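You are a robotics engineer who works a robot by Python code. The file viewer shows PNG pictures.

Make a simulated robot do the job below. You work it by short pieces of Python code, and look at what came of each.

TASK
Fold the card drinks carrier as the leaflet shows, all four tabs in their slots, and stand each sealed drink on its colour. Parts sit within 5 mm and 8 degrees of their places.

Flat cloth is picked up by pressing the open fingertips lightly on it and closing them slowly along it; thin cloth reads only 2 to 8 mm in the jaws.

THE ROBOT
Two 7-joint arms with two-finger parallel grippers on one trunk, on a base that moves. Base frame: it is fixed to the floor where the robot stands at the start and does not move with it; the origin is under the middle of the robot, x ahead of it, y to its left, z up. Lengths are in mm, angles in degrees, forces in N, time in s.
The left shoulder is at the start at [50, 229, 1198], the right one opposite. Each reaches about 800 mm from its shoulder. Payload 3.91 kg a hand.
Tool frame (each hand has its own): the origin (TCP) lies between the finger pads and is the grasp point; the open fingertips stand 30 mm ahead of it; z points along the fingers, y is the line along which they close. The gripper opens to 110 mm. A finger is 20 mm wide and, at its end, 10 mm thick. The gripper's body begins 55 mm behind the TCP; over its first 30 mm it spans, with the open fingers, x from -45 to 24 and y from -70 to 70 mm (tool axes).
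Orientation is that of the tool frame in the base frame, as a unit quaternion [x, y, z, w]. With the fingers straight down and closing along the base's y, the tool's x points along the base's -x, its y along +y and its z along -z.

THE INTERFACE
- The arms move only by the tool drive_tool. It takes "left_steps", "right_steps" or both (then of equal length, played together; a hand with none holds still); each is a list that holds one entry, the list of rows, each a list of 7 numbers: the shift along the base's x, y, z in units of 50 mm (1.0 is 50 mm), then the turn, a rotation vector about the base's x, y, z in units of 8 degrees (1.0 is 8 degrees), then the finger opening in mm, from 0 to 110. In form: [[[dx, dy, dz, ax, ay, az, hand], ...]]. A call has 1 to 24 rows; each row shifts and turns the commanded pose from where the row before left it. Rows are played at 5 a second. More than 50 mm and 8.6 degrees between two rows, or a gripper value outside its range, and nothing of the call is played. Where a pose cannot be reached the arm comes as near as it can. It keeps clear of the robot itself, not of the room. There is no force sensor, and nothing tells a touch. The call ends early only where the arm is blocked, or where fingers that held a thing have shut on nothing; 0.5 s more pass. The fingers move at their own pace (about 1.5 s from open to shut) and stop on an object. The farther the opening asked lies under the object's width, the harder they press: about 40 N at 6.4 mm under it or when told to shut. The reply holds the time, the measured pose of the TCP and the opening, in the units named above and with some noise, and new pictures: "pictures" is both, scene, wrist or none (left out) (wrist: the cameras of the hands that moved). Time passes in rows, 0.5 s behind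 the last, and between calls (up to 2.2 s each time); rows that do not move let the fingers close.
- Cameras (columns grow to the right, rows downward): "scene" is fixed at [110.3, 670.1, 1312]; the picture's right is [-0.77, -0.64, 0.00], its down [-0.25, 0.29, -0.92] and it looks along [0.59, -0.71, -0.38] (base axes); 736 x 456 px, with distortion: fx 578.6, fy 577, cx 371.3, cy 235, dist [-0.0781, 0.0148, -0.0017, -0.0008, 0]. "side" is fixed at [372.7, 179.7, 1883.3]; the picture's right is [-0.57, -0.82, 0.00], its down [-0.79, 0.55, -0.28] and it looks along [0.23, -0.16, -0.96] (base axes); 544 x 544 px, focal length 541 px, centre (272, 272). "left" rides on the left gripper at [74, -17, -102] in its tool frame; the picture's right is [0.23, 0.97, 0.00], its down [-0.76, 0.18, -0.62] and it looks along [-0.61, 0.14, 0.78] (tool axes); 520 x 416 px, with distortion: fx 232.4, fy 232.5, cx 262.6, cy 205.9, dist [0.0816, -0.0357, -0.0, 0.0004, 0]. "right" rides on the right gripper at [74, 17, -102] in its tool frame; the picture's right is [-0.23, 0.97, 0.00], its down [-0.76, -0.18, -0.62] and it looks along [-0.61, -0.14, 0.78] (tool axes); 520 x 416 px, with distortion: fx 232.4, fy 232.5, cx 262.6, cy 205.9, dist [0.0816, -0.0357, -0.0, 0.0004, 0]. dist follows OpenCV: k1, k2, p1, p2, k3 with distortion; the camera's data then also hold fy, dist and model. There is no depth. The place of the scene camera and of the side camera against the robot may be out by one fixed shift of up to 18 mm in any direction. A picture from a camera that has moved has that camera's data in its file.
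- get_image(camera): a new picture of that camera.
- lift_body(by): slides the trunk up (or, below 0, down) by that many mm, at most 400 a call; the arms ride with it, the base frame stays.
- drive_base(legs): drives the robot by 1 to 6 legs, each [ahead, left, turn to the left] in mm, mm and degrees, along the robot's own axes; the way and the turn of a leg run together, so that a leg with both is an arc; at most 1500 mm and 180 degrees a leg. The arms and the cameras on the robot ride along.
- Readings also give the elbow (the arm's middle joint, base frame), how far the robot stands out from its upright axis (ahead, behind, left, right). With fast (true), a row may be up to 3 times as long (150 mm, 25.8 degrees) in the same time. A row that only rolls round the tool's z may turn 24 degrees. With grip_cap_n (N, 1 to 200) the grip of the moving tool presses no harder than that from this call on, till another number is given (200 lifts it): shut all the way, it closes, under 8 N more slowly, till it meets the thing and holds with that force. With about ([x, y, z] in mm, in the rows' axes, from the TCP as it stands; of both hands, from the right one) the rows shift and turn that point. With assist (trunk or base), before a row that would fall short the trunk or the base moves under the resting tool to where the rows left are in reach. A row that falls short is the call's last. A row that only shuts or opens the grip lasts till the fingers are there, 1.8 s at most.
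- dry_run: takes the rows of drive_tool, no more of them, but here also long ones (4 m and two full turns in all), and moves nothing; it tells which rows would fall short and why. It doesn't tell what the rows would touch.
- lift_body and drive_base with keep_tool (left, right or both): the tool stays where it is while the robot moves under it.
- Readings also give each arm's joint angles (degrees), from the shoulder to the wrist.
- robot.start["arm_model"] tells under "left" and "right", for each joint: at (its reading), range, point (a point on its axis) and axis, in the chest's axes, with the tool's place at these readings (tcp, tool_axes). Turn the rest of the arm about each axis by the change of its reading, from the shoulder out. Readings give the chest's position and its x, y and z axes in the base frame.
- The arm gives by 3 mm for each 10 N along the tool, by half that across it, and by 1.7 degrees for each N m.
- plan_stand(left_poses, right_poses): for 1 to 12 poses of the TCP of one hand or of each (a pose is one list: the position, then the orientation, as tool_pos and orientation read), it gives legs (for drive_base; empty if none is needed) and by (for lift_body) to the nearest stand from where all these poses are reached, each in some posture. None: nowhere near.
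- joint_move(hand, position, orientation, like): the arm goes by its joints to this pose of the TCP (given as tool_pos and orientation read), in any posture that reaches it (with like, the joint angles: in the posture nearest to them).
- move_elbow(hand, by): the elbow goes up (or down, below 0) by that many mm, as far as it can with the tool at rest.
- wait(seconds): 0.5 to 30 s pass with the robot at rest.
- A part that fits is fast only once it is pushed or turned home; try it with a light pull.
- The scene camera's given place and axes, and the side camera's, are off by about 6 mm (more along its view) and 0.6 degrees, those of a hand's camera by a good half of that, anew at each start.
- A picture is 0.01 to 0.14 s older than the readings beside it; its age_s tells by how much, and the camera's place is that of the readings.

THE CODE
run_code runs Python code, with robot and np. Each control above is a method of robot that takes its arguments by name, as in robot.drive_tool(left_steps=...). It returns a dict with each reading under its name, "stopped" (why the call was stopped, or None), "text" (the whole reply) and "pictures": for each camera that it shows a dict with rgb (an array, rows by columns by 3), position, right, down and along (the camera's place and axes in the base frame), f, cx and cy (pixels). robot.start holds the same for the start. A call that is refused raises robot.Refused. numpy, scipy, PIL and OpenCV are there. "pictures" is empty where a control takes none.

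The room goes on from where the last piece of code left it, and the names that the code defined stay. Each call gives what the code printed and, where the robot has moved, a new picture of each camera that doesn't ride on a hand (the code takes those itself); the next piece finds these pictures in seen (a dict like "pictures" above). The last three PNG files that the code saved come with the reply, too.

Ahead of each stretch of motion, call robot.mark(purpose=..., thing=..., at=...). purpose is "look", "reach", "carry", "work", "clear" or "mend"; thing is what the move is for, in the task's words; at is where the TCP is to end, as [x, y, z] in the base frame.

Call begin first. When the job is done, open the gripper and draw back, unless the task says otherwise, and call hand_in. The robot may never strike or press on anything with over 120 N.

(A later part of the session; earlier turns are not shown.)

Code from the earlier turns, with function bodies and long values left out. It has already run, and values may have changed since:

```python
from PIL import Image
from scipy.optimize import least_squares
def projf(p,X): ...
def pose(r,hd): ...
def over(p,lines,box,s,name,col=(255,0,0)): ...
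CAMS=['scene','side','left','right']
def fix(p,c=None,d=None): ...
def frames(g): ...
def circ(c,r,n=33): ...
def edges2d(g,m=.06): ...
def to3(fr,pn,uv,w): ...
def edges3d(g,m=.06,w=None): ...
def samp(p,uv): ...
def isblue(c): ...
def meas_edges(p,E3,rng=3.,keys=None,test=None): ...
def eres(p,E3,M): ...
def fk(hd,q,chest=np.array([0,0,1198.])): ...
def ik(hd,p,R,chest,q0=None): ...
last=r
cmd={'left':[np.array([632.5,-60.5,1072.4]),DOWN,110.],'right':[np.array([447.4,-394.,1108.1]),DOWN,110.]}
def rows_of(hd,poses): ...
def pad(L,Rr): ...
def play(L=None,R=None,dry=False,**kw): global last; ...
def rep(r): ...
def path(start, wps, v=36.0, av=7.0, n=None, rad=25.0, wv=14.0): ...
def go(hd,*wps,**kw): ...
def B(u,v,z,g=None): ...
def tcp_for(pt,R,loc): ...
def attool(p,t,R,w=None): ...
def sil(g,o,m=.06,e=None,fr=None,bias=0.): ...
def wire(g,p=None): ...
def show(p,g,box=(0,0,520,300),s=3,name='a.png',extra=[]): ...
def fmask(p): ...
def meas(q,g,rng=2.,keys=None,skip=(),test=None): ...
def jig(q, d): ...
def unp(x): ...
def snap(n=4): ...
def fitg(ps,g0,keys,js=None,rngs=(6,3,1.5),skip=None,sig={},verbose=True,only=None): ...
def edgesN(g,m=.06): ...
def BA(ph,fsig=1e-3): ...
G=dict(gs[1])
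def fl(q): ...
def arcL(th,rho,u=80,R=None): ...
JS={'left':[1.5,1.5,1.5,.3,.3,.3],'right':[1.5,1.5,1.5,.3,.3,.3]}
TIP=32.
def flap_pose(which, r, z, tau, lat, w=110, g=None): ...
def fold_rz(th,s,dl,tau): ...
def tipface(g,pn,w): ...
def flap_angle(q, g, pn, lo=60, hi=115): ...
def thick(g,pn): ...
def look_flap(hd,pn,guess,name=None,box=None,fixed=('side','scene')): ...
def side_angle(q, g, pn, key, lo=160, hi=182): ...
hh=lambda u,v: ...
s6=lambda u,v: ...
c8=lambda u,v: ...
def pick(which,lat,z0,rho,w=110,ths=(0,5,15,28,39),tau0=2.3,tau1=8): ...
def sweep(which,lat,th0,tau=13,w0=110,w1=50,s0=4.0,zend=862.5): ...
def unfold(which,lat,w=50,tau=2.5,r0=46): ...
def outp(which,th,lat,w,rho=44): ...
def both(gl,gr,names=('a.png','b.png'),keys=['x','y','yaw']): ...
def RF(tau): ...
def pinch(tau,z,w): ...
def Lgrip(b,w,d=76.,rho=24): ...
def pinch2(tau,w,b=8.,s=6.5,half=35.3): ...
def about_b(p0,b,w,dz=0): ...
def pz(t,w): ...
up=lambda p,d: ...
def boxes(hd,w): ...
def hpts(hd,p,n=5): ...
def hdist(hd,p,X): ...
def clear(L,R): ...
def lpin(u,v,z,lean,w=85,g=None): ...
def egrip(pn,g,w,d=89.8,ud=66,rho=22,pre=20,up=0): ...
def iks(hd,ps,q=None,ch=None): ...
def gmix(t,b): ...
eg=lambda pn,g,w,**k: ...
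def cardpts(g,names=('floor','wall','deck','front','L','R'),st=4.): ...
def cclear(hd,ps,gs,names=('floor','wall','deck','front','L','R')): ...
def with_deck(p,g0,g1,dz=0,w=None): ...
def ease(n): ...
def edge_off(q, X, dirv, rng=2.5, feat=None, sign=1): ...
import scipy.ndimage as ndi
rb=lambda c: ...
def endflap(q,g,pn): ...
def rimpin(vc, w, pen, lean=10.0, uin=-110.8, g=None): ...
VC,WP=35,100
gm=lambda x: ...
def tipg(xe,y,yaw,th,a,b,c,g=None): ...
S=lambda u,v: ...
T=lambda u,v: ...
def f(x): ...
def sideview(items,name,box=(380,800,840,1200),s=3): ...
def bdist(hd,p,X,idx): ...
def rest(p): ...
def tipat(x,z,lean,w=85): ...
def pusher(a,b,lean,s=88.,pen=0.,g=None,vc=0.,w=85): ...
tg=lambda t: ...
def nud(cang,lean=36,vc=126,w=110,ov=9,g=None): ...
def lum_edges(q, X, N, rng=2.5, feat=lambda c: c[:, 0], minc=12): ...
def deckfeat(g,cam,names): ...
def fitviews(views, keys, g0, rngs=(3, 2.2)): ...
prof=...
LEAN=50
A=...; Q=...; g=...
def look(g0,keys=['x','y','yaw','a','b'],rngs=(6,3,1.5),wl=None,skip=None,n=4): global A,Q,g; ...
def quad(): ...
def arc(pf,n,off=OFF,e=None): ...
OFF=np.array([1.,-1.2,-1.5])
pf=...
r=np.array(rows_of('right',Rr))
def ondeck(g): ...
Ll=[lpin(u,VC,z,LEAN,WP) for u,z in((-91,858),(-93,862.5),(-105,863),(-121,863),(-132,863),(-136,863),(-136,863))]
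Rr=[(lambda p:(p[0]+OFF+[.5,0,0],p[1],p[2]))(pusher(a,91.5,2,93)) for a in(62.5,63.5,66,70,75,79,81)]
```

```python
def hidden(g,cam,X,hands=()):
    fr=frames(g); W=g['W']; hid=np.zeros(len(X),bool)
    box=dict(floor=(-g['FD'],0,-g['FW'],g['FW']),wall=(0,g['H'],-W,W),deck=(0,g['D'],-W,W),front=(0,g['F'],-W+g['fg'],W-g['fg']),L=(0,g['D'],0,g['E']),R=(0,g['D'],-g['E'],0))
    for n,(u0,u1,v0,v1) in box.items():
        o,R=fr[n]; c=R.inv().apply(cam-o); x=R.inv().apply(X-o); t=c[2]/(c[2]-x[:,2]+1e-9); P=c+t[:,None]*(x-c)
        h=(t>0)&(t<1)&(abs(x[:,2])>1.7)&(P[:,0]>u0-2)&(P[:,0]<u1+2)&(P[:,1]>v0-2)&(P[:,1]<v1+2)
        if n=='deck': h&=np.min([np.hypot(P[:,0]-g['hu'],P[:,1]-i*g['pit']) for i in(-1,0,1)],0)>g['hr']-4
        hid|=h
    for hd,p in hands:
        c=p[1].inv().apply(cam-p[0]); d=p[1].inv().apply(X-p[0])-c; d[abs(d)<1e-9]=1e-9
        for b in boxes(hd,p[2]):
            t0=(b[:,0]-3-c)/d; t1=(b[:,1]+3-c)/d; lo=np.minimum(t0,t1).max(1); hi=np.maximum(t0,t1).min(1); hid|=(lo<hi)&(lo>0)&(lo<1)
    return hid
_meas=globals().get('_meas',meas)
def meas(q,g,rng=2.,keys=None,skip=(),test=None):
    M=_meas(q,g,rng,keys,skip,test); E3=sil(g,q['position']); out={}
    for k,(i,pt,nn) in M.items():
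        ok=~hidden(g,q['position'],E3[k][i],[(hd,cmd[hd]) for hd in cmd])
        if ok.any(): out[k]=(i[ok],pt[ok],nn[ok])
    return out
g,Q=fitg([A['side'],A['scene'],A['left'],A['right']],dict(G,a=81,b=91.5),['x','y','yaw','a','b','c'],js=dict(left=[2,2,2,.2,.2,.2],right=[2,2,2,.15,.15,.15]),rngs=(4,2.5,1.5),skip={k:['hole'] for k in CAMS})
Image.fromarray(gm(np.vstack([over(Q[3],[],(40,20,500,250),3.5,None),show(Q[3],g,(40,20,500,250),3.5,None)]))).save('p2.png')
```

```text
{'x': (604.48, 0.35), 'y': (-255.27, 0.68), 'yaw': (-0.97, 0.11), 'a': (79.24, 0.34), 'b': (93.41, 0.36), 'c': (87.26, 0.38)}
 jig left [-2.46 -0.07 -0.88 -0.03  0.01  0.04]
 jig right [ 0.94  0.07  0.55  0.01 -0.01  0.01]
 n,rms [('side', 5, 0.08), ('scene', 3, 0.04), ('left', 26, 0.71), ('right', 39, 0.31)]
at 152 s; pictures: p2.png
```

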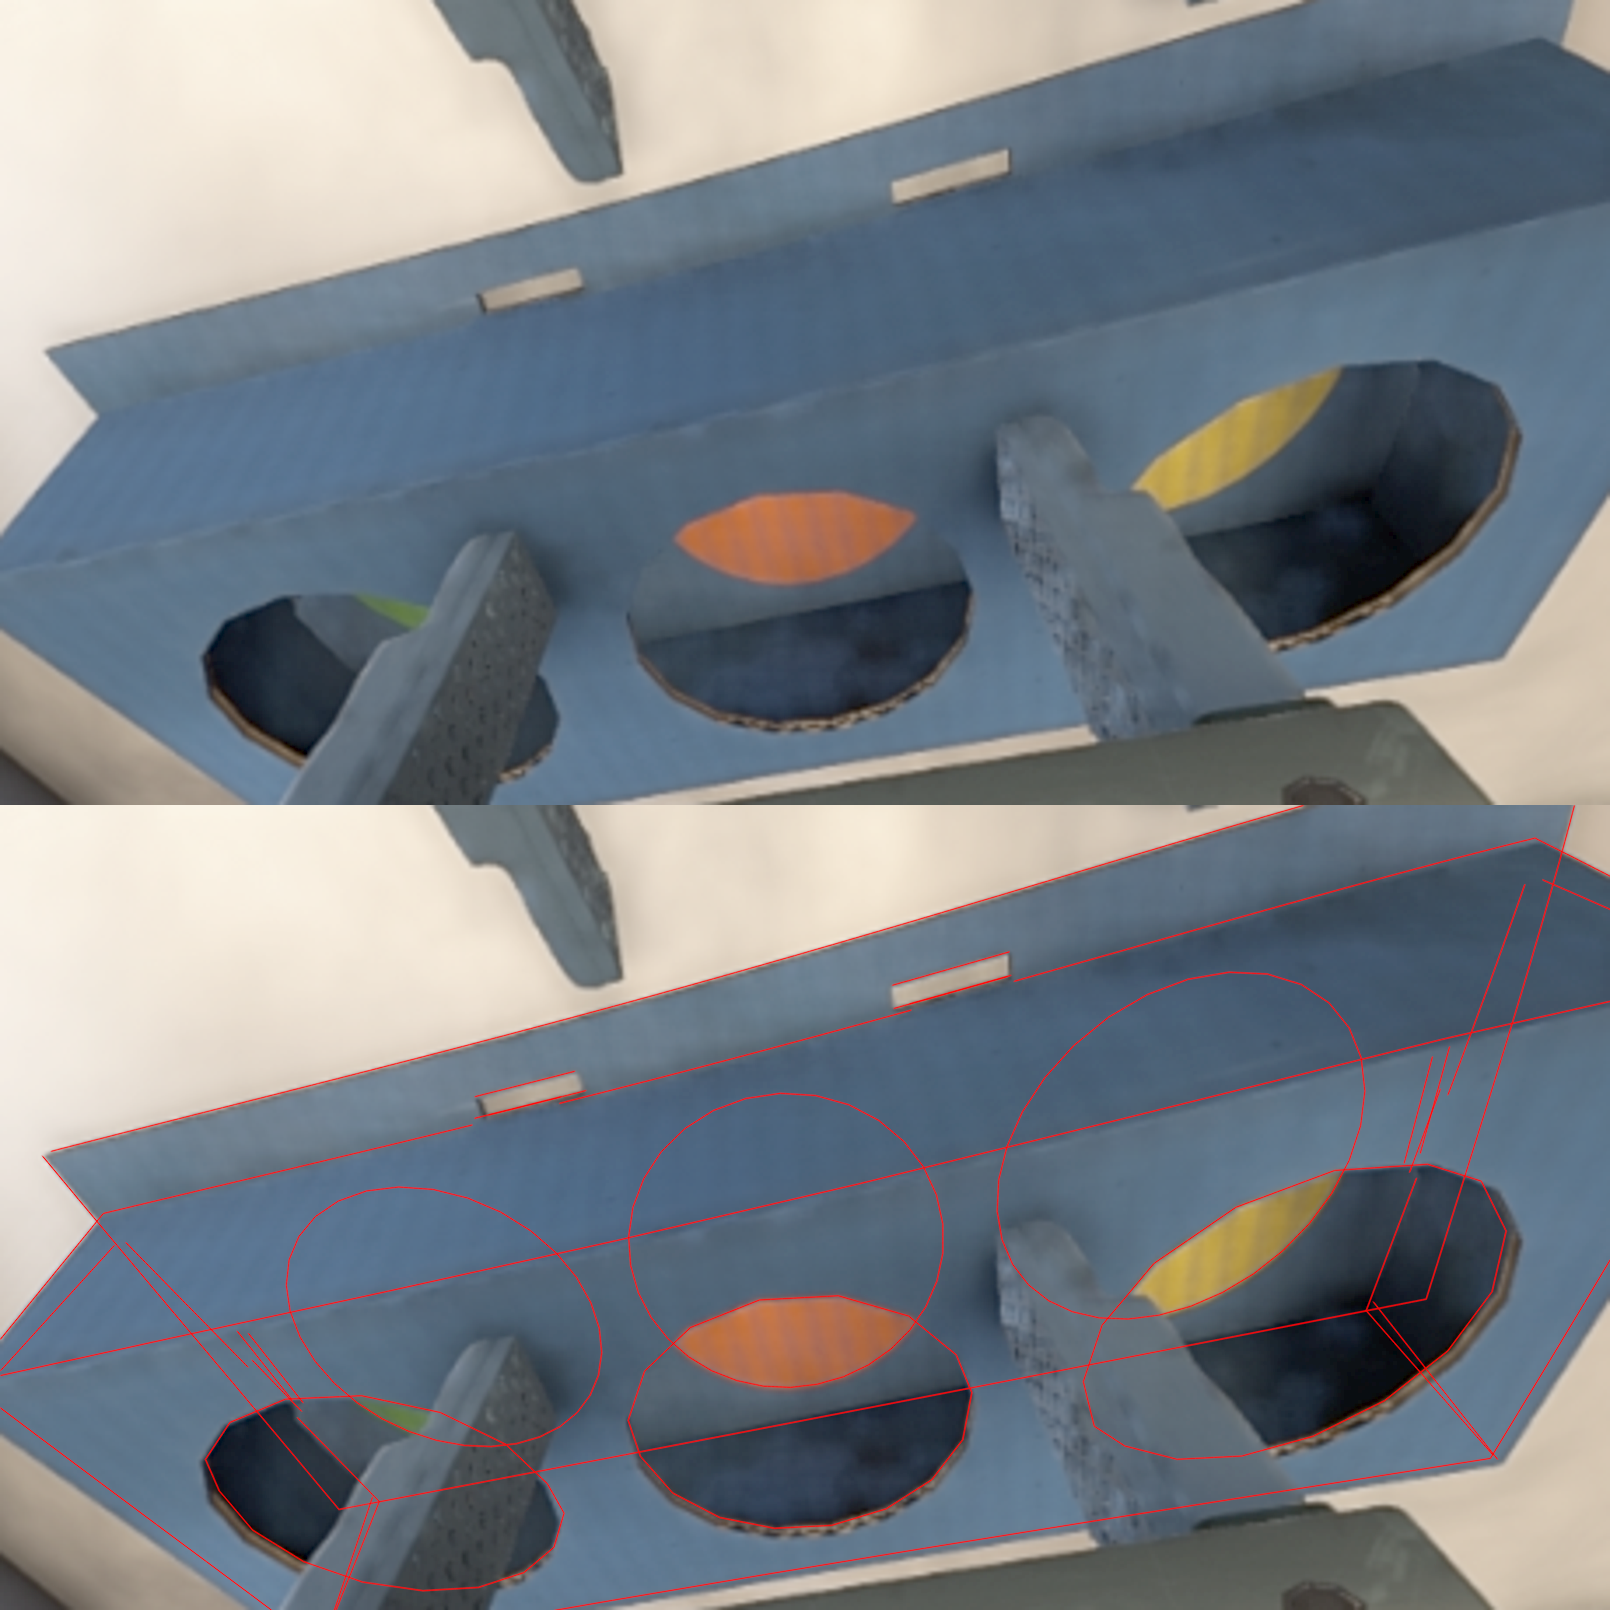

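```python
a1=over(Q[2],[],(0,95,170,175),10,None); a2=over(Q[2],[],(260,150,430,230),10,None); a3=over(Q[1],[],(425,270,510,315),20,None)
Image.fromarray(gm(np.vstack([a1,a2,a3]))).resize((1190,1750),Image.LANCZOS).save('p3.png')
```

```text
at 152 s; pictures: p3.png
```

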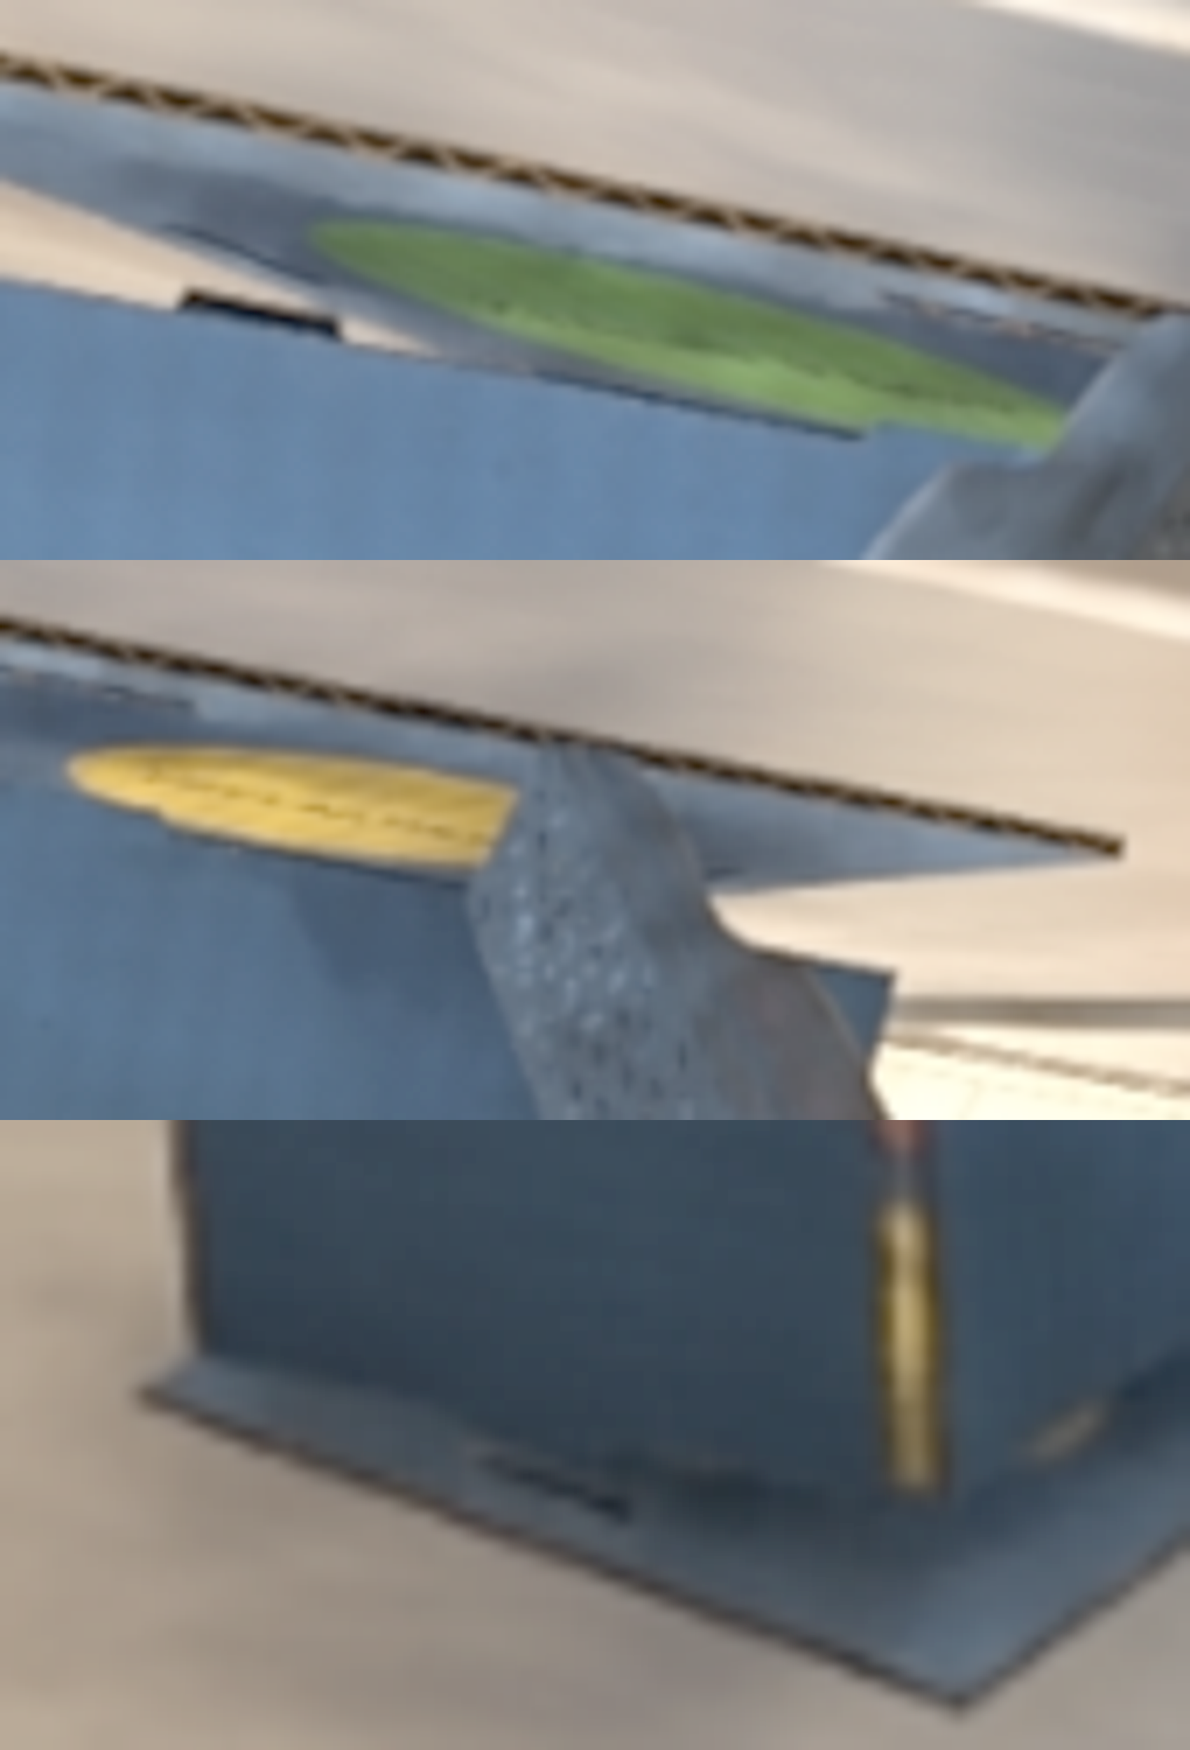

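```python
def boxfeat(g,cam):
    fr=frames(g); e=edgesN(g); S_=sil(g,cam,e=e,fr=fr); E={}; W=g['W']
    for k,(pn,uv,n) in e.items():
        if k.startswith(('hole','disc','fl_near','fl_L','fl_R','front','R_tab','L_tab','slotF','wall')): E[k]=(S_[k],fr[pn][1].apply(np.c_[n,np.zeros(len(n))]))
    vs=np.linspace(-W+5,W-5,30); E['back']=(to3(fr,'deck',np.c_[np.zeros(30),vs],-1.5),np.tile(fr['deck'][1].apply([-1,0,0]),(30,1)))
    return E
def fitbox(ps,g0,keys,js,rngs=(4,2.5,2),sig={},minc=9,skip=()):
    ps=[fix(p) for p in ps]; hi=[i for i,p in enumerate(ps) if 'tool' in p]; nk=len(keys); x=np.r_[[g0[k] for k in keys],np.zeros(6*len(hi))]
    def un(x):
        Q=list(ps)
        for j,i in enumerate(hi): Q[i]=jig(ps[i],x[nk+6*j:nk+6*j+6])
        return dict(g0,**dict(zip(keys,x[:nk].tolist()))),Q
    for rg in rngs:
        g,Q=un(x); M=[]
        for q in Q:
            m={}
            for k,(X,N) in boxfeat(g,q['position']).items():
                if k.startswith(tuple(skip)): continue
                h=hidden(g,q['position'],X,[(hd,cmd[hd]) for hd in cmd]); o=[]
                uv=projf(q,X); tg=np.gradient(uv,axis=0); tg/=np.linalg.norm(tg,axis=1)[:,None]+1e-9; nn=tg[:,::-1]*[1,-1]; nn*=np.sign(((projf(q,X+.3*N)-uv)*nn).sum(1))[:,None]; mk=fmask(q); Hh,Ww=mk.shape
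                r_=rg if 'tool' in q else 1.8; ts=np.arange(-r_,r_+.01,.1)
                for i in np.where(~h)[0]:
                    P=uv[i]+ts[:,None]*nn[i]
                    if P.min()<4 or P[:,0].max()>Ww-5 or P[:,1].max()>Hh-5 or mk[P[:,1].astype(int),P[:,0].astype(int)].any(): continue
                    c=samp(q,P); f=.6*c[:,0]+.4*c[:,1]; d=np.gradient(ndi.gaussian_filter1d(f,3,mode='nearest')); j=d.argmax()
                    if d[j]*10<minc or j<4 or j>len(ts)-5: continue
                    wj=np.maximum(d-d[j]*.5,0)*(abs(ts-ts[j])<1.6); o.append(np.r_[i,uv[i]+nn[i]*(ts*wj).sum()/wj.sum(),nn[i]])
                if o: m[k]=np.array(o)
            M.append(m)
        def f(x,det=False):
            g,Q=un(x); r=[[(g[k]-g0[k])/sig.get(k,10) for k in keys],x[nk:]/np.tile(js,len(hi))]; D_=[]
            for q,m in zip(Q,M):
                F_=boxfeat(g,q['position'])
                for k,o in m.items():
                    rr=((o[:,1:3]-projf(q,F_[k][0][o[:,0].astype(int)]))*o[:,3:]).sum(1); r.append(rr/.25); D_.append('%s:%s %d %.2f'%(q['cam'][:2],k,len(o),np.median(rr)))
            return D_ if det else np.concatenate(r)
        s=least_squares(f,x,loss='cauchy',max_nfev=15,x_scale='jac'); x=s.x
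    sg=np.sqrt(np.diag(np.linalg.pinv(s.jac.T@s.jac))); g,Q=un(x); print({k:(round(g[k],2),round(float(sg[i]),2)) for i,k in enumerate(keys)},x[nk:].round(2)); print(' | '.join(f(x,True))); tabs(g); return g,Q
def tabs(g):
    fr=frames(g); o,R=fr['floor']; L=lambda X:R.inv().apply(X[0]-o)
    f_=L(to3(fr,'front',[g['F']+g['tb'],0],0)); e_=L(to3(fr,'R',[g['D']/2,-g['E']-g['tb']],0))
    print('front tab: behind slot by %.2f, above floor %.2f; end tab: behind by %.2f, above floor %.2f, v %.2f'%(g['su']-np.hypot(f_[0],f_[2]),f_[2]-1.5,52.8-np.hypot(e_[0],e_[2]),e_[2]-1.5,e_[1]))
P4=[A['side'],A['scene'],A['left'],A['right']]
g1,Q=fitbox(P4,dict(G,a=80.3,b=92.3,c=88.4),['x','y','yaw','a','b','c'],[2,2,2,.2,.2,.2])
g,Q=fitbox(P4,g1,['x','y','yaw','a','b','c','H','F'],[2,2,2,.2,.2,.2],rngs=(2,),sig=dict(H=1,F=1))
def slots(g):
    fr=frames(g); rc=lambda u,v,a,b:to3(fr,'floor',[[u-a,v-b],[u+a,v-b],[u+a,v+b],[u-a,v+b],[u-a,v-b]],1.5)
    return [rc(-52.8,s*150,12.25,2.5) for s in(1,-1)]+[rc(-g['su'],s*47.5,2.5,12.25) for s in(1,-1)]
Image.fromarray(gm(np.vstack([over(Q[2],[],(0,110,80,150),20,None),over(Q[2],slots(g)+thick(g,'R'),(0,110,80,150),20,None)]))).save('p3.png')
```

```text
{'x': (604.52, 0.12), 'y': (-255.87, 0.17), 'yaw': (-0.9, 0.06), 'a': (79.84, 0.16), 'b': (92.65, 0.17), 'c': (87.79, 0.17)} [-4.02 -0.79 -1.1   0.01 -0.22  0.07  1.01 -0.3  -0.43 -0.46 -0.05 -0.04]
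si:fl_near 11 -0.13 | si:fl_L 2 0.68 | si:wall_L 7 -0.24 | si:front_tipL 1 0.93 | si:front_tabL 1 0.01 | si:slotFL-1 1 -0.59 | si:fl_R 1 -0.39 | si:front_tabR 4 -0.41 | si:slotFR1 4 0.23 | si:slotFR-1 4 0.00 | si:front_tipM 5 -0.41 | si:hole0 4 -0.33 | si:disc0 2 -0.21 | si:hole1 7 0.08 | si:disc1 7 0.04 | si:back 18 -0.01 | sc:fl_near 8 -0.16 | sc:fl_L 12 0.10 | sc:wall_L 8 -0.15 | sc:front_tipL 1 -1.15 | sc:slotFR1 2 -0.56 | sc:slotFR-1 1 -0.46 | sc:hole0 1 1.24 | sc:back 22 -0.14 | le:fl_near 22 -0.02 | le:fl_L 5 -0.00 | le:front_tipL 4 -0.02 | le:front_tabL 2 -1.34 | le:slotFL1 2 -1.54 | le:fl_R 4 -0.04 | le:front_tipR 8 -0.32 | le:slotFR1 2 -1.56 | le:front_tipM 7 -0.01 | le:disc-1 4 -0.17 | le:disc0 14 -0.15 | le:disc1 12 -0.06 | ri:fl_near 24 0.04 | ri:front_L 1 -1.73 | ri:front_tipL 1 -1.11 | ri:front_tabL 4 0.23 | ri:slotFL1 4 0.41 | ri:slotFL-1 4 0.32 | ri:fl_R 2 0.58 | ri:front_R 8 -0.21 | ri:front_tabR 4 0.13 | ri:slotFR1 4 0.31 | ri:slotFR-1 4 0.44 | ri:hole0 14 -0.15 | ri:disc0 10 -0.02 | ri:hole1 9 -0.25 | ri:disc1 5 1.40
front tab: behind slot by -0.06, above floor 10.42; end tab: behind by 2.39, above floor 3.59, v -149.61
{'x': (604.57, 0.12), 'y': (-255.88, 0.18), 'yaw': (-0.89, 0.06), 'a': (79.61, 0.16), 'b': (92.5, 0.26), 'c': (88.09, 0.3), 'H': (53.96, 0.18), 'F': (53.88, 0.32)} [-1.12 -0.32 -0.67 -0.04  0.2   0.    0.74 -0.37  0.54 -0.05 -0.05  0.05]
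si:fl_near 11 -0.11 | si:fl_L 2 0.68 | si:wall_L 7 -0.27 | si:front_tipL 1 0.98 | si:front_tabL 1 0.06 | si:slotFL-1 1 -0.61 | si:fl_R 1 -0.40 | si:front_tabR 4 -0.36 | si:slotFR1 4 0.26 | si:slotFR-1 4 -0.02 | si:front_tipM 5 -0.35 | si:hole0 4 -0.33 | si:disc0 2 -0.19 | si:hole1 7 -0.08 | si:disc1 7 0.06 | si:back 18 -0.05 | sc:fl_near 8 -0.14 | sc:fl_L 12 0.10 | sc:wall_L 8 -0.21 | sc:front_tipL 1 -1.17 | sc:slotFR1 2 -0.54 | sc:slotFR-1 1 -0.48 | sc:hole0 1 1.16 | sc:back 22 -0.02 | le:fl_near 7 -0.00 | le:fl_L 4 -0.05 | le:front_tipL 4 -0.26 | le:slotFL1 4 2.90 | le:slotFL-1 4 -2.69 | le:fl_R 4 -0.31 | le:front_tipR 5 0.29 | le:slotFR1 2 3.03 | le:slotFR-1 3 -2.91 | le:front_tipM 7 -0.09 | le:disc-1 2 -0.01 | le:disc0 12 0.05 | le:disc1 11 0.03 | ri:fl_near 23 0.02 | ri:fl_L 2 0.04 | ri:front_L 5 -0.01 | ri:front_tipL 2 -1.03 | ri:front_tabL 4 0.15 | ri:slotFL1 4 0.20 | ri:slotFL-1 4 0.36 | ri:fl_R 1 -0.08 | ri:front_R 8 -0.03 | ri:front_tabR 3 0.19 | ri:slotFR1 4 0.16 | ri:slotFR-1 4 0.32 | ri:front_tipM 1 -1.08 | ri:hole-1 3 -2.44 | ri:hole0 11 -0.15 | ri:disc0 10 -0.11 | ri:hole1 6 -1.24 | ri:disc1 5 0.08
front tab: behind slot by 0.03, above floor 10.23; end tab: behind by 2.22, above floor 3.54, v -149.61
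at 152 s; pictures: p3.png
```

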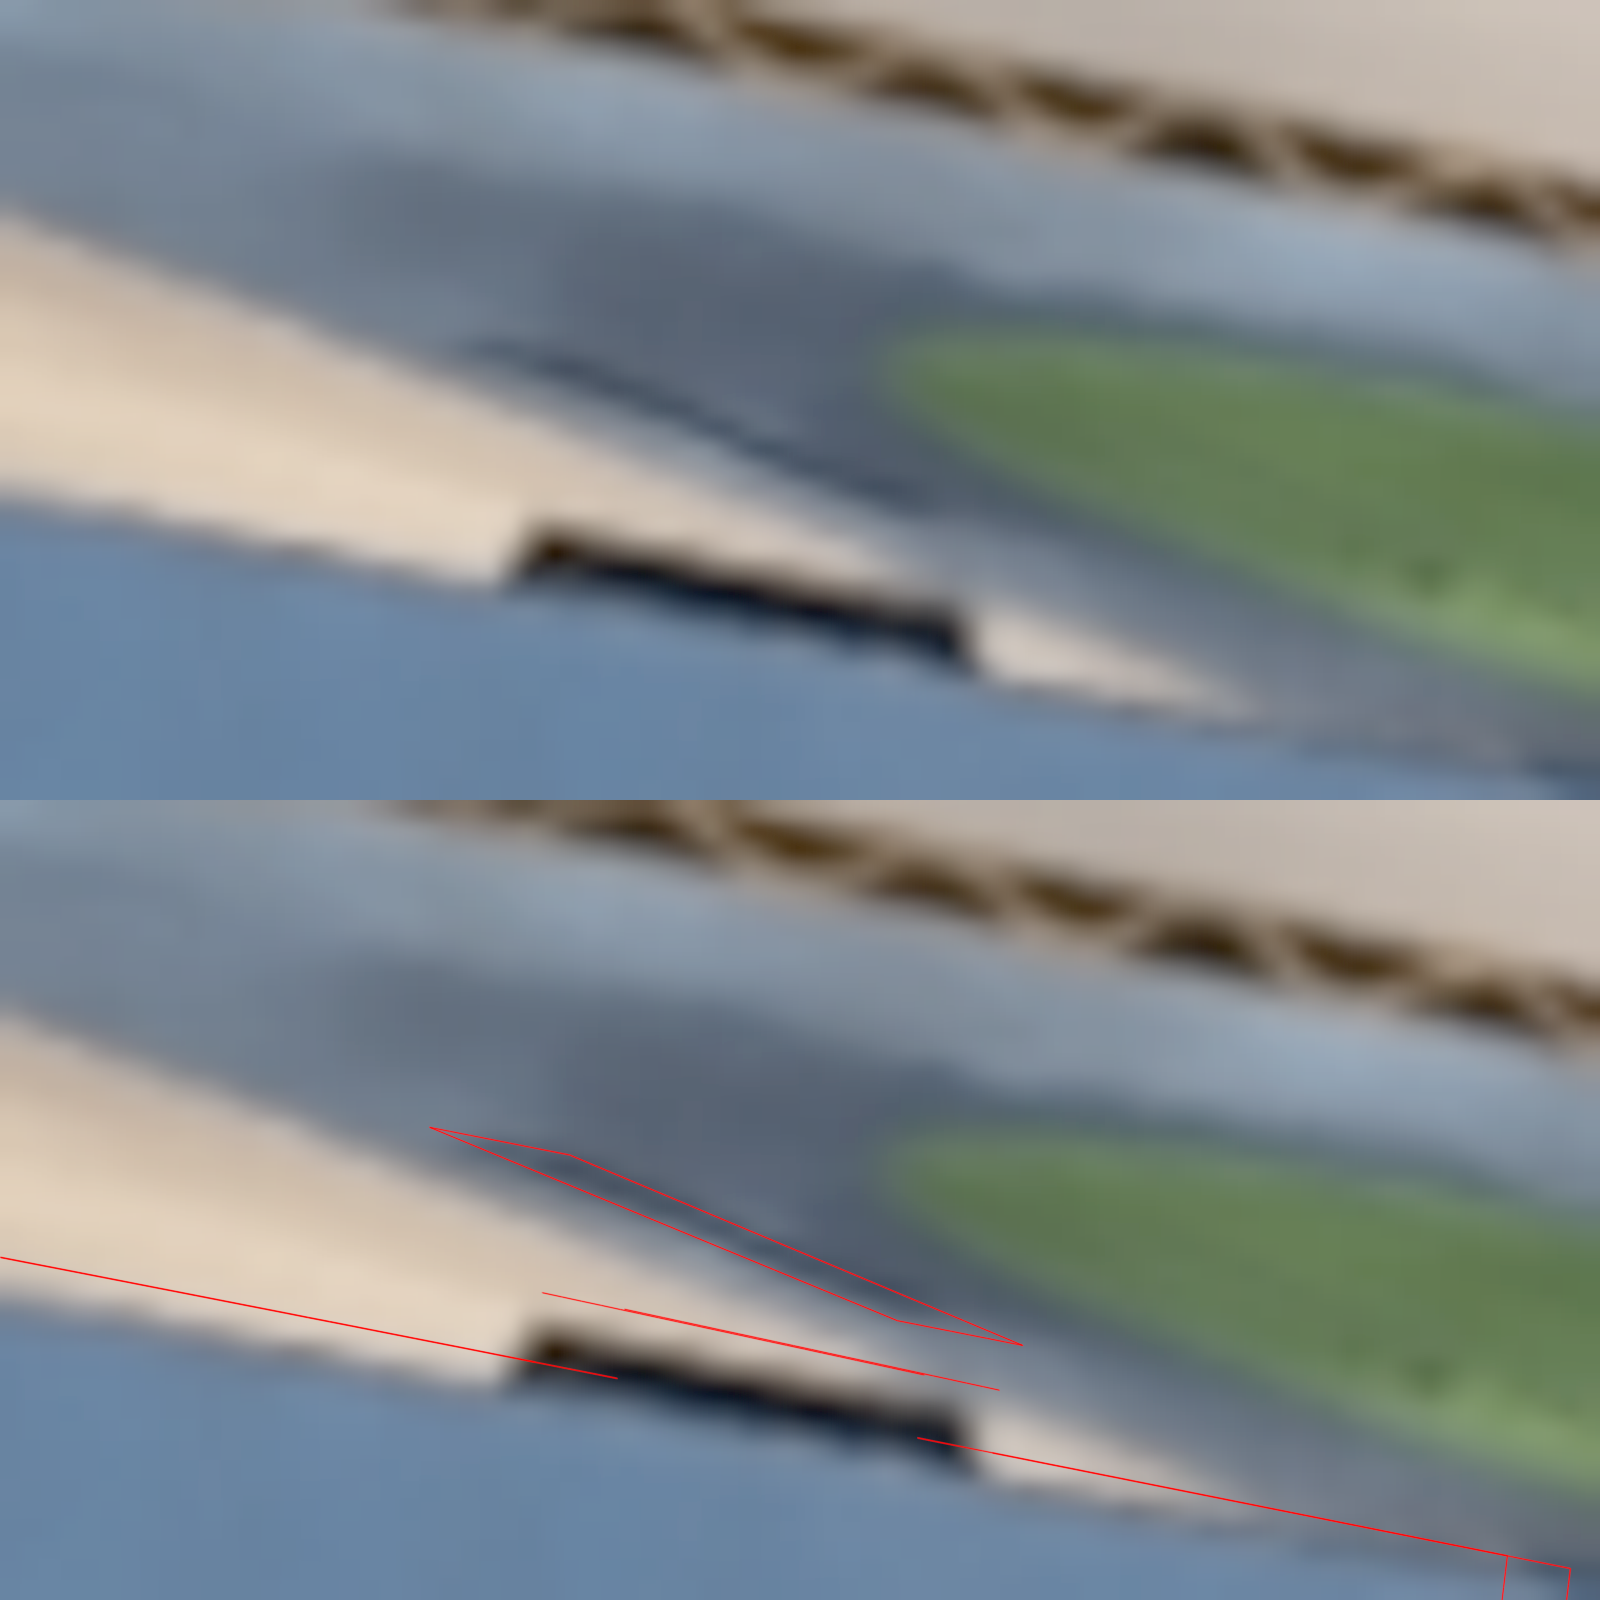

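```python
Gc=dict(G); Ahov=A
Rr=[(lambda p:(p[0]+OFF+[dx,0,dz],p[1],p[2]))(pusher(a,91.5,2,93)) for a,dx,dz in((83.3,0,0),(85.4,-.3,0),(87.2,-.3,0),(88.5,-.3,0),(88.5,-.3,-2))]
robot.mark(purpose='work',thing='tabs of the drinks carrier',at=Rr[-1][0].tolist())
play(None,Rr)
def look2(g0,keys=['x','y','yaw','a','b','c'],n=8,**k):
    global A,g,Q
    A=snap(n)
    for hd in cmd: A[hd]=attool(A[hd],*pose(last,hd),cmd[hd][2])
    g,Q=fitbox([A['side'],A['scene'],A['left'],A['right']],g0,keys,[2,2,2,.2,.2,.2],**k)
G.update(x=604.55,y=-255.87,yaw=-.9,H=54.,E=52.)
look2(dict(G,a=88,b=92,c=88),skip=('slot','front_tab','R_tab','L_tab'))
Image.fromarray(gm(np.vstack([over(Q[3],[],(40,10,520,240),3.5,None),over(Q[2],[],(0,90,480,280),3.5,None)]))).save('p2.png')
```

```text
left cmd [ 451.86 -217.8   891.23] err [-0.86  0.4   1.47] fk err [-0.22  0.24  5.22] rot [ 0.17  0.1  -0.12] w 99.2 q [  87.1   -0.5 -130.5  128.9 -152.2  101.1  -37.6]
right cmd [ 523.28 -255.33  944.19] err [-3.48  0.93  4.21] fk err [-2.05  0.38  8.02] rot [-0.09 -0.18 -0.42] w 85.0 q [ 107.1   12.4 -118.9  105.3  -81.2   62.   -91.7]
t 153.7 chest [128.7, -240.5, 1194.5] [-414.0, 89.0]
left cam rep - cmd [ 0.53 -2.74  1.49]
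right cam rep - cmd [-3.    0.08  5.25]
{'x': (604.74, 0.12), 'y': (-255.84, 0.19), 'yaw': (-0.91, 0.07), 'a': (87.71, 0.13), 'b': (91.82, 0.14), 'c': (89.08, 0.14)} [-1.08  0.07 -1.61 -0.01 -0.    0.01  0.92 -1.05  0.21  0.07  0.17  0.13]
si:fl_near 9 -0.04 | si:fl_L 2 0.66 | si:wall_L 7 -0.20 | si:front_tipL 3 1.18 | si:front_tipM 1 -0.05 | si:hole0 5 -0.43 | si:disc0 2 -0.25 | si:hole1 4 -0.44 | si:disc1 9 0.05 | si:back 18 0.03 | sc:fl_near 8 -0.08 | sc:fl_L 12 0.09 | sc:wall_L 8 -0.37 | sc:front_tipL 8 -0.11 | sc:front_tipM 8 -0.02 | sc:hole0 1 1.15 | sc:disc0 7 -0.04 | sc:hole1 3 -0.67 | sc:back 23 -0.02 | le:fl_near 22 0.01 | le:fl_L 3 -0.74 | le:front_L 1 0.06 | le:front_tipL 7 -0.07 | le:front_tipR 11 0.08 | le:front_tipM 7 -0.18 | ri:fl_near 26 0.02 | ri:fl_L 2 0.09 | ri:front_L 5 -0.15 | ri:front_tipL 8 -0.02 | ri:fl_R 1 0.05 | ri:front_R 6 -0.26 | ri:front_tipM 7 0.08 | ri:disc-1 1 0.14 | ri:hole0 8 -0.11 | ri:disc0 12 -0.14 | ri:hole1 5 0.75 | ri:disc1 5 0.13
front tab: behind slot by 0.38, above floor -2.88; end tab: behind by 1.60, above floor -1.93, v -149.62
at 154 s; pictures: scene, side, p2.png
```

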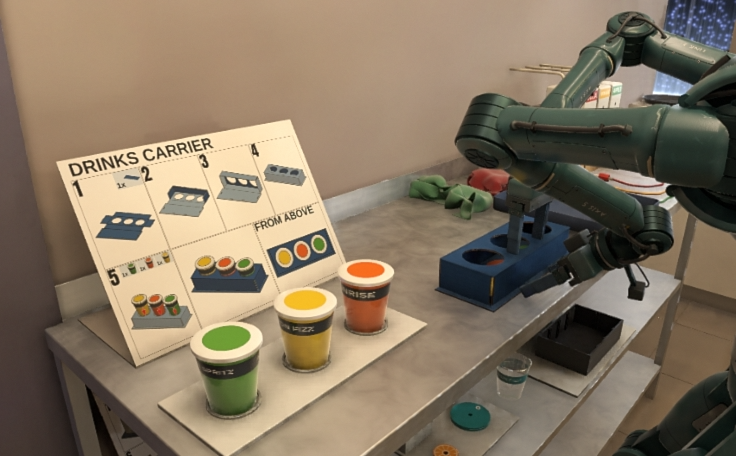

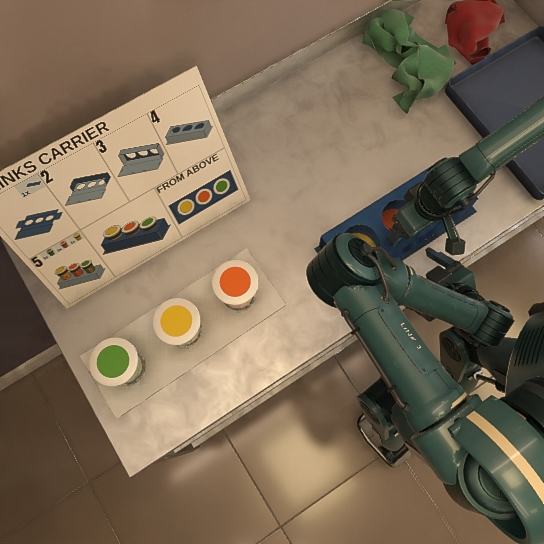

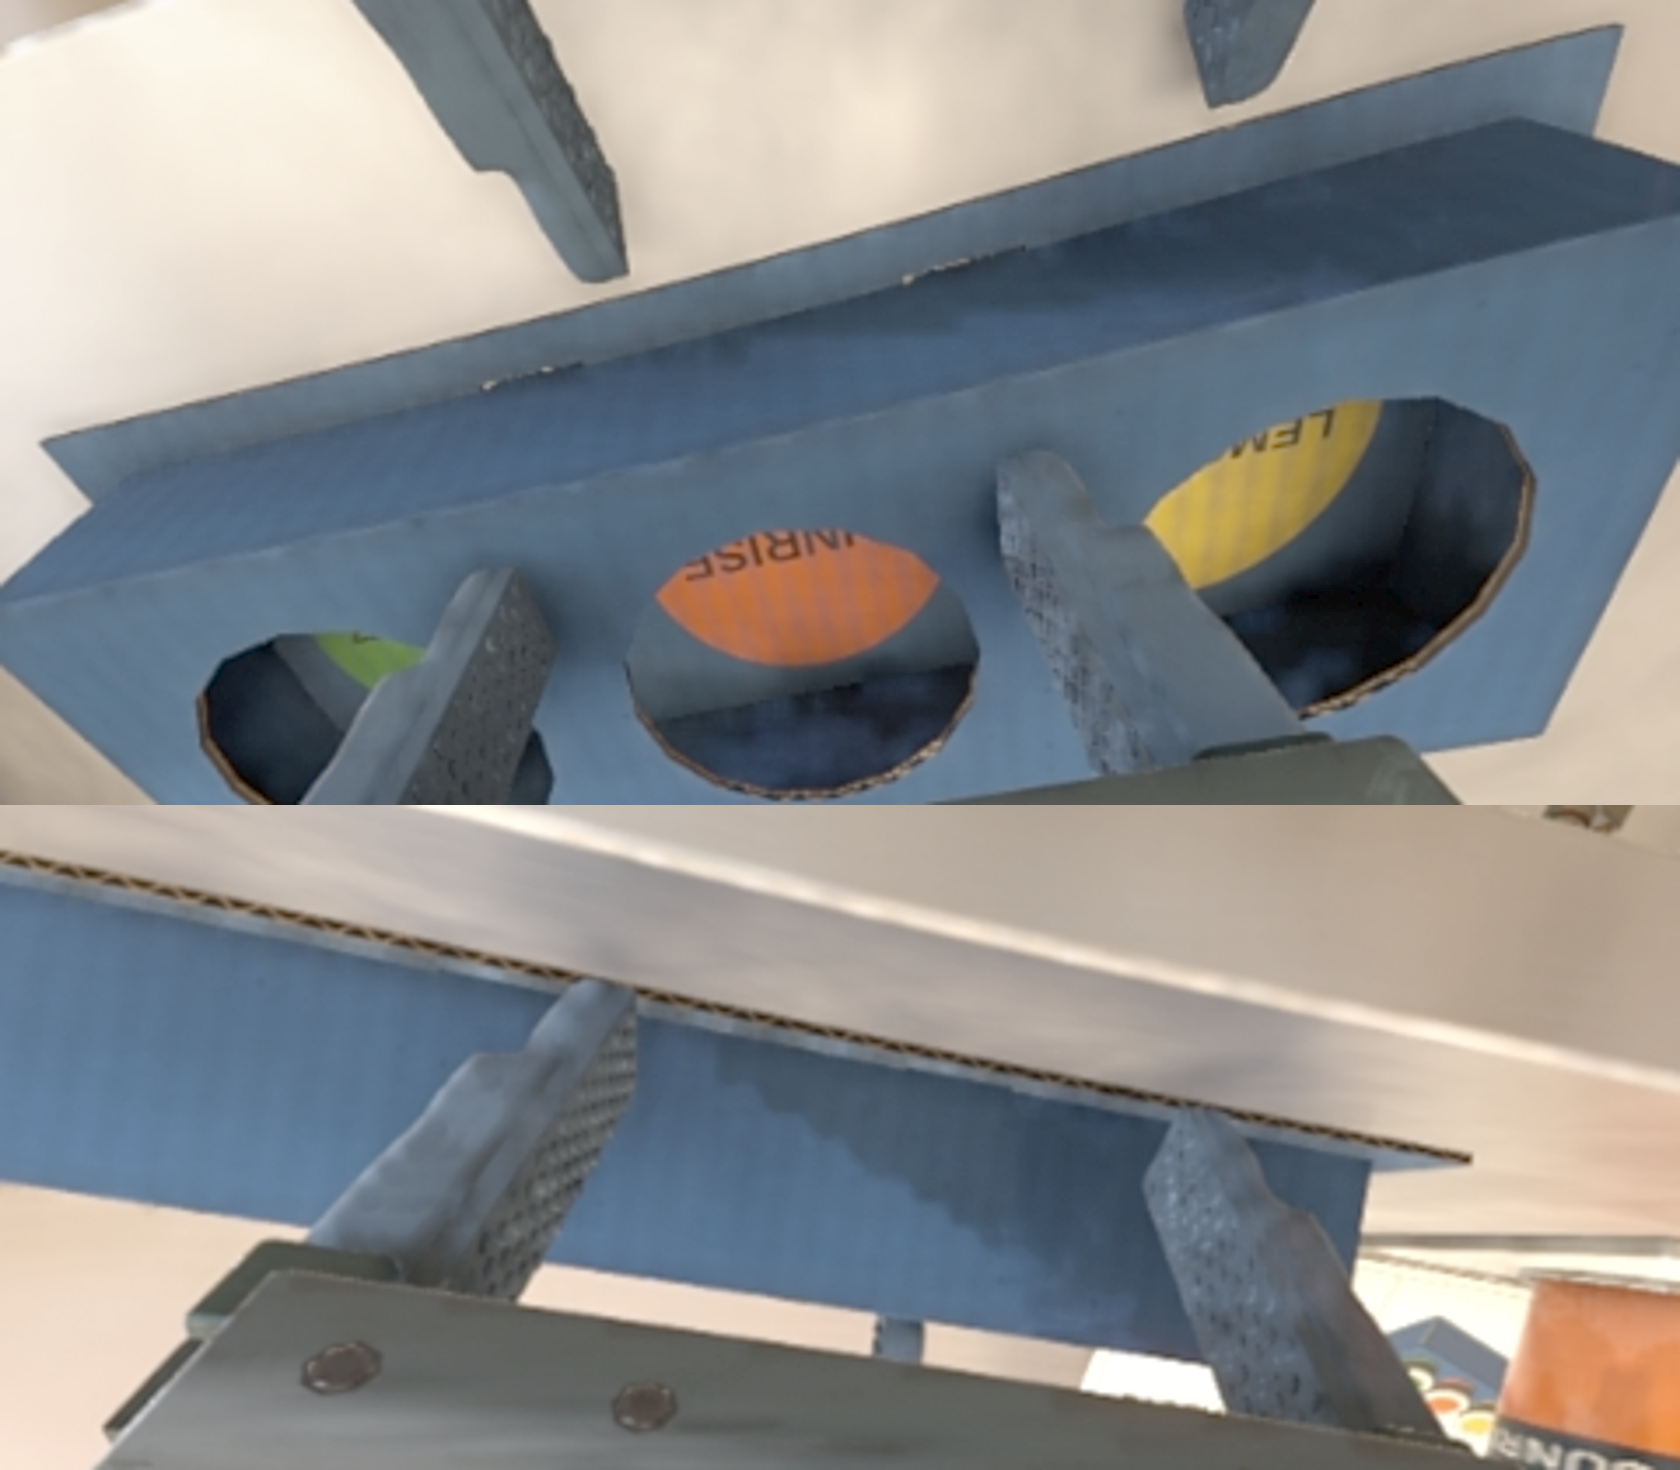

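```python
p=tuple(cmd['right']); phome=p; Aprs=A; gprs=dict(g)
Rr=[(p[0]+[0,0,dz],p[1],p[2]) for dz in(-2,-3.5,-3.5,-3.5,0,4,7)]
robot.mark(purpose='work',thing='tabs of the drinks carrier',at=Rr[1][0].tolist())
play(None,Rr)
look2(dict(g),skip=('slot','front_tab','R_tab','L_tab'))
print('tip in deck frame',ondeck(g))
Image.fromarray(gm(np.vstack([over(Q[3],[],(40,10,520,240),3.5,None),over(Q[2],[],(0,90,480,280),3.5,None)]))).save('p2.png')
```

```text
left cmd [ 451.86 -217.8   891.23] err [-0.66  0.5   1.67] fk err [-0.36  0.03  5.95] rot [ 0.17  0.1  -0.12] w 99.2 q [  87.2   -0.5 -130.4  129.  -152.1  101.1  -37.7]
right cmd [ 523.28 -255.33  951.19] err [-2.88  1.23  1.61] fk err [-2.31  0.96  4.67] rot [-0.32  0.06 -0.31] w 85.0 q [ 107.5   12.3 -118.6  105.3  -80.7   62.5  -91.8]
t 155.5 chest [129.1, -240.3, 1194.2] [-414.0, 89.0]
left cam rep - cmd [ 0.83 -2.64  1.69]
right cam rep - cmd [-2.3   0.78  1.35]
{'x': (603.97, 0.13), 'y': (-255.1, 0.17), 'yaw': (-0.78, 0.06), 'a': (85.55, 0.17), 'b': (93.54, 0.58), 'c': (88.29, 0.32)} [-17.44  -0.01   2.4   -0.04  -0.1   -0.     0.31   0.28  -0.88   0.05  -0.15   0.05]
si:fl_near 12 -0.15 | si:fl_L 2 0.61 | si:wall_L 7 -0.11 | si:front_tipL 3 0.78 | si:front_tipM 1 -0.01 | si:hole0 6 0.24 | si:disc0 2 0.04 | si:hole1 4 -0.02 | si:disc1 8 -0.03 | si:back 18 0.06 | sc:fl_near 8 -0.09 | sc:fl_L 12 0.14 | sc:wall_L 8 -0.47 | sc:disc-1 1 0.06 | sc:hole0 1 0.80 | sc:disc0 6 0.04 | sc:back 23 -0.06 | le:fl_near 12 -0.04 | le:front_tipR 12 0.17 | le:front_tipM 5 0.37 | ri:fl_near 26 0.02 | ri:fl_L 2 -0.13 | ri:front_L 6 1.39 | ri:front_tipL 9 -0.05 | ri:fl_R 2 -0.13 | ri:front_R 6 0.39 | ri:front_tipM 3 -0.13 | ri:disc-1 1 0.48 | ri:hole0 7 1.01 | ri:disc0 12 -0.06 | ri:hole1 4 1.67 | ri:disc1 5 0.13
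front tab: behind slot by 1.23, above floor -2.16; end tab: behind by 3.23, above floor -1.64, v -149.62
tip in deck frame [96.77 -0.23 -5.61]
at 155 s; pictures: scene, side, p2.png
```

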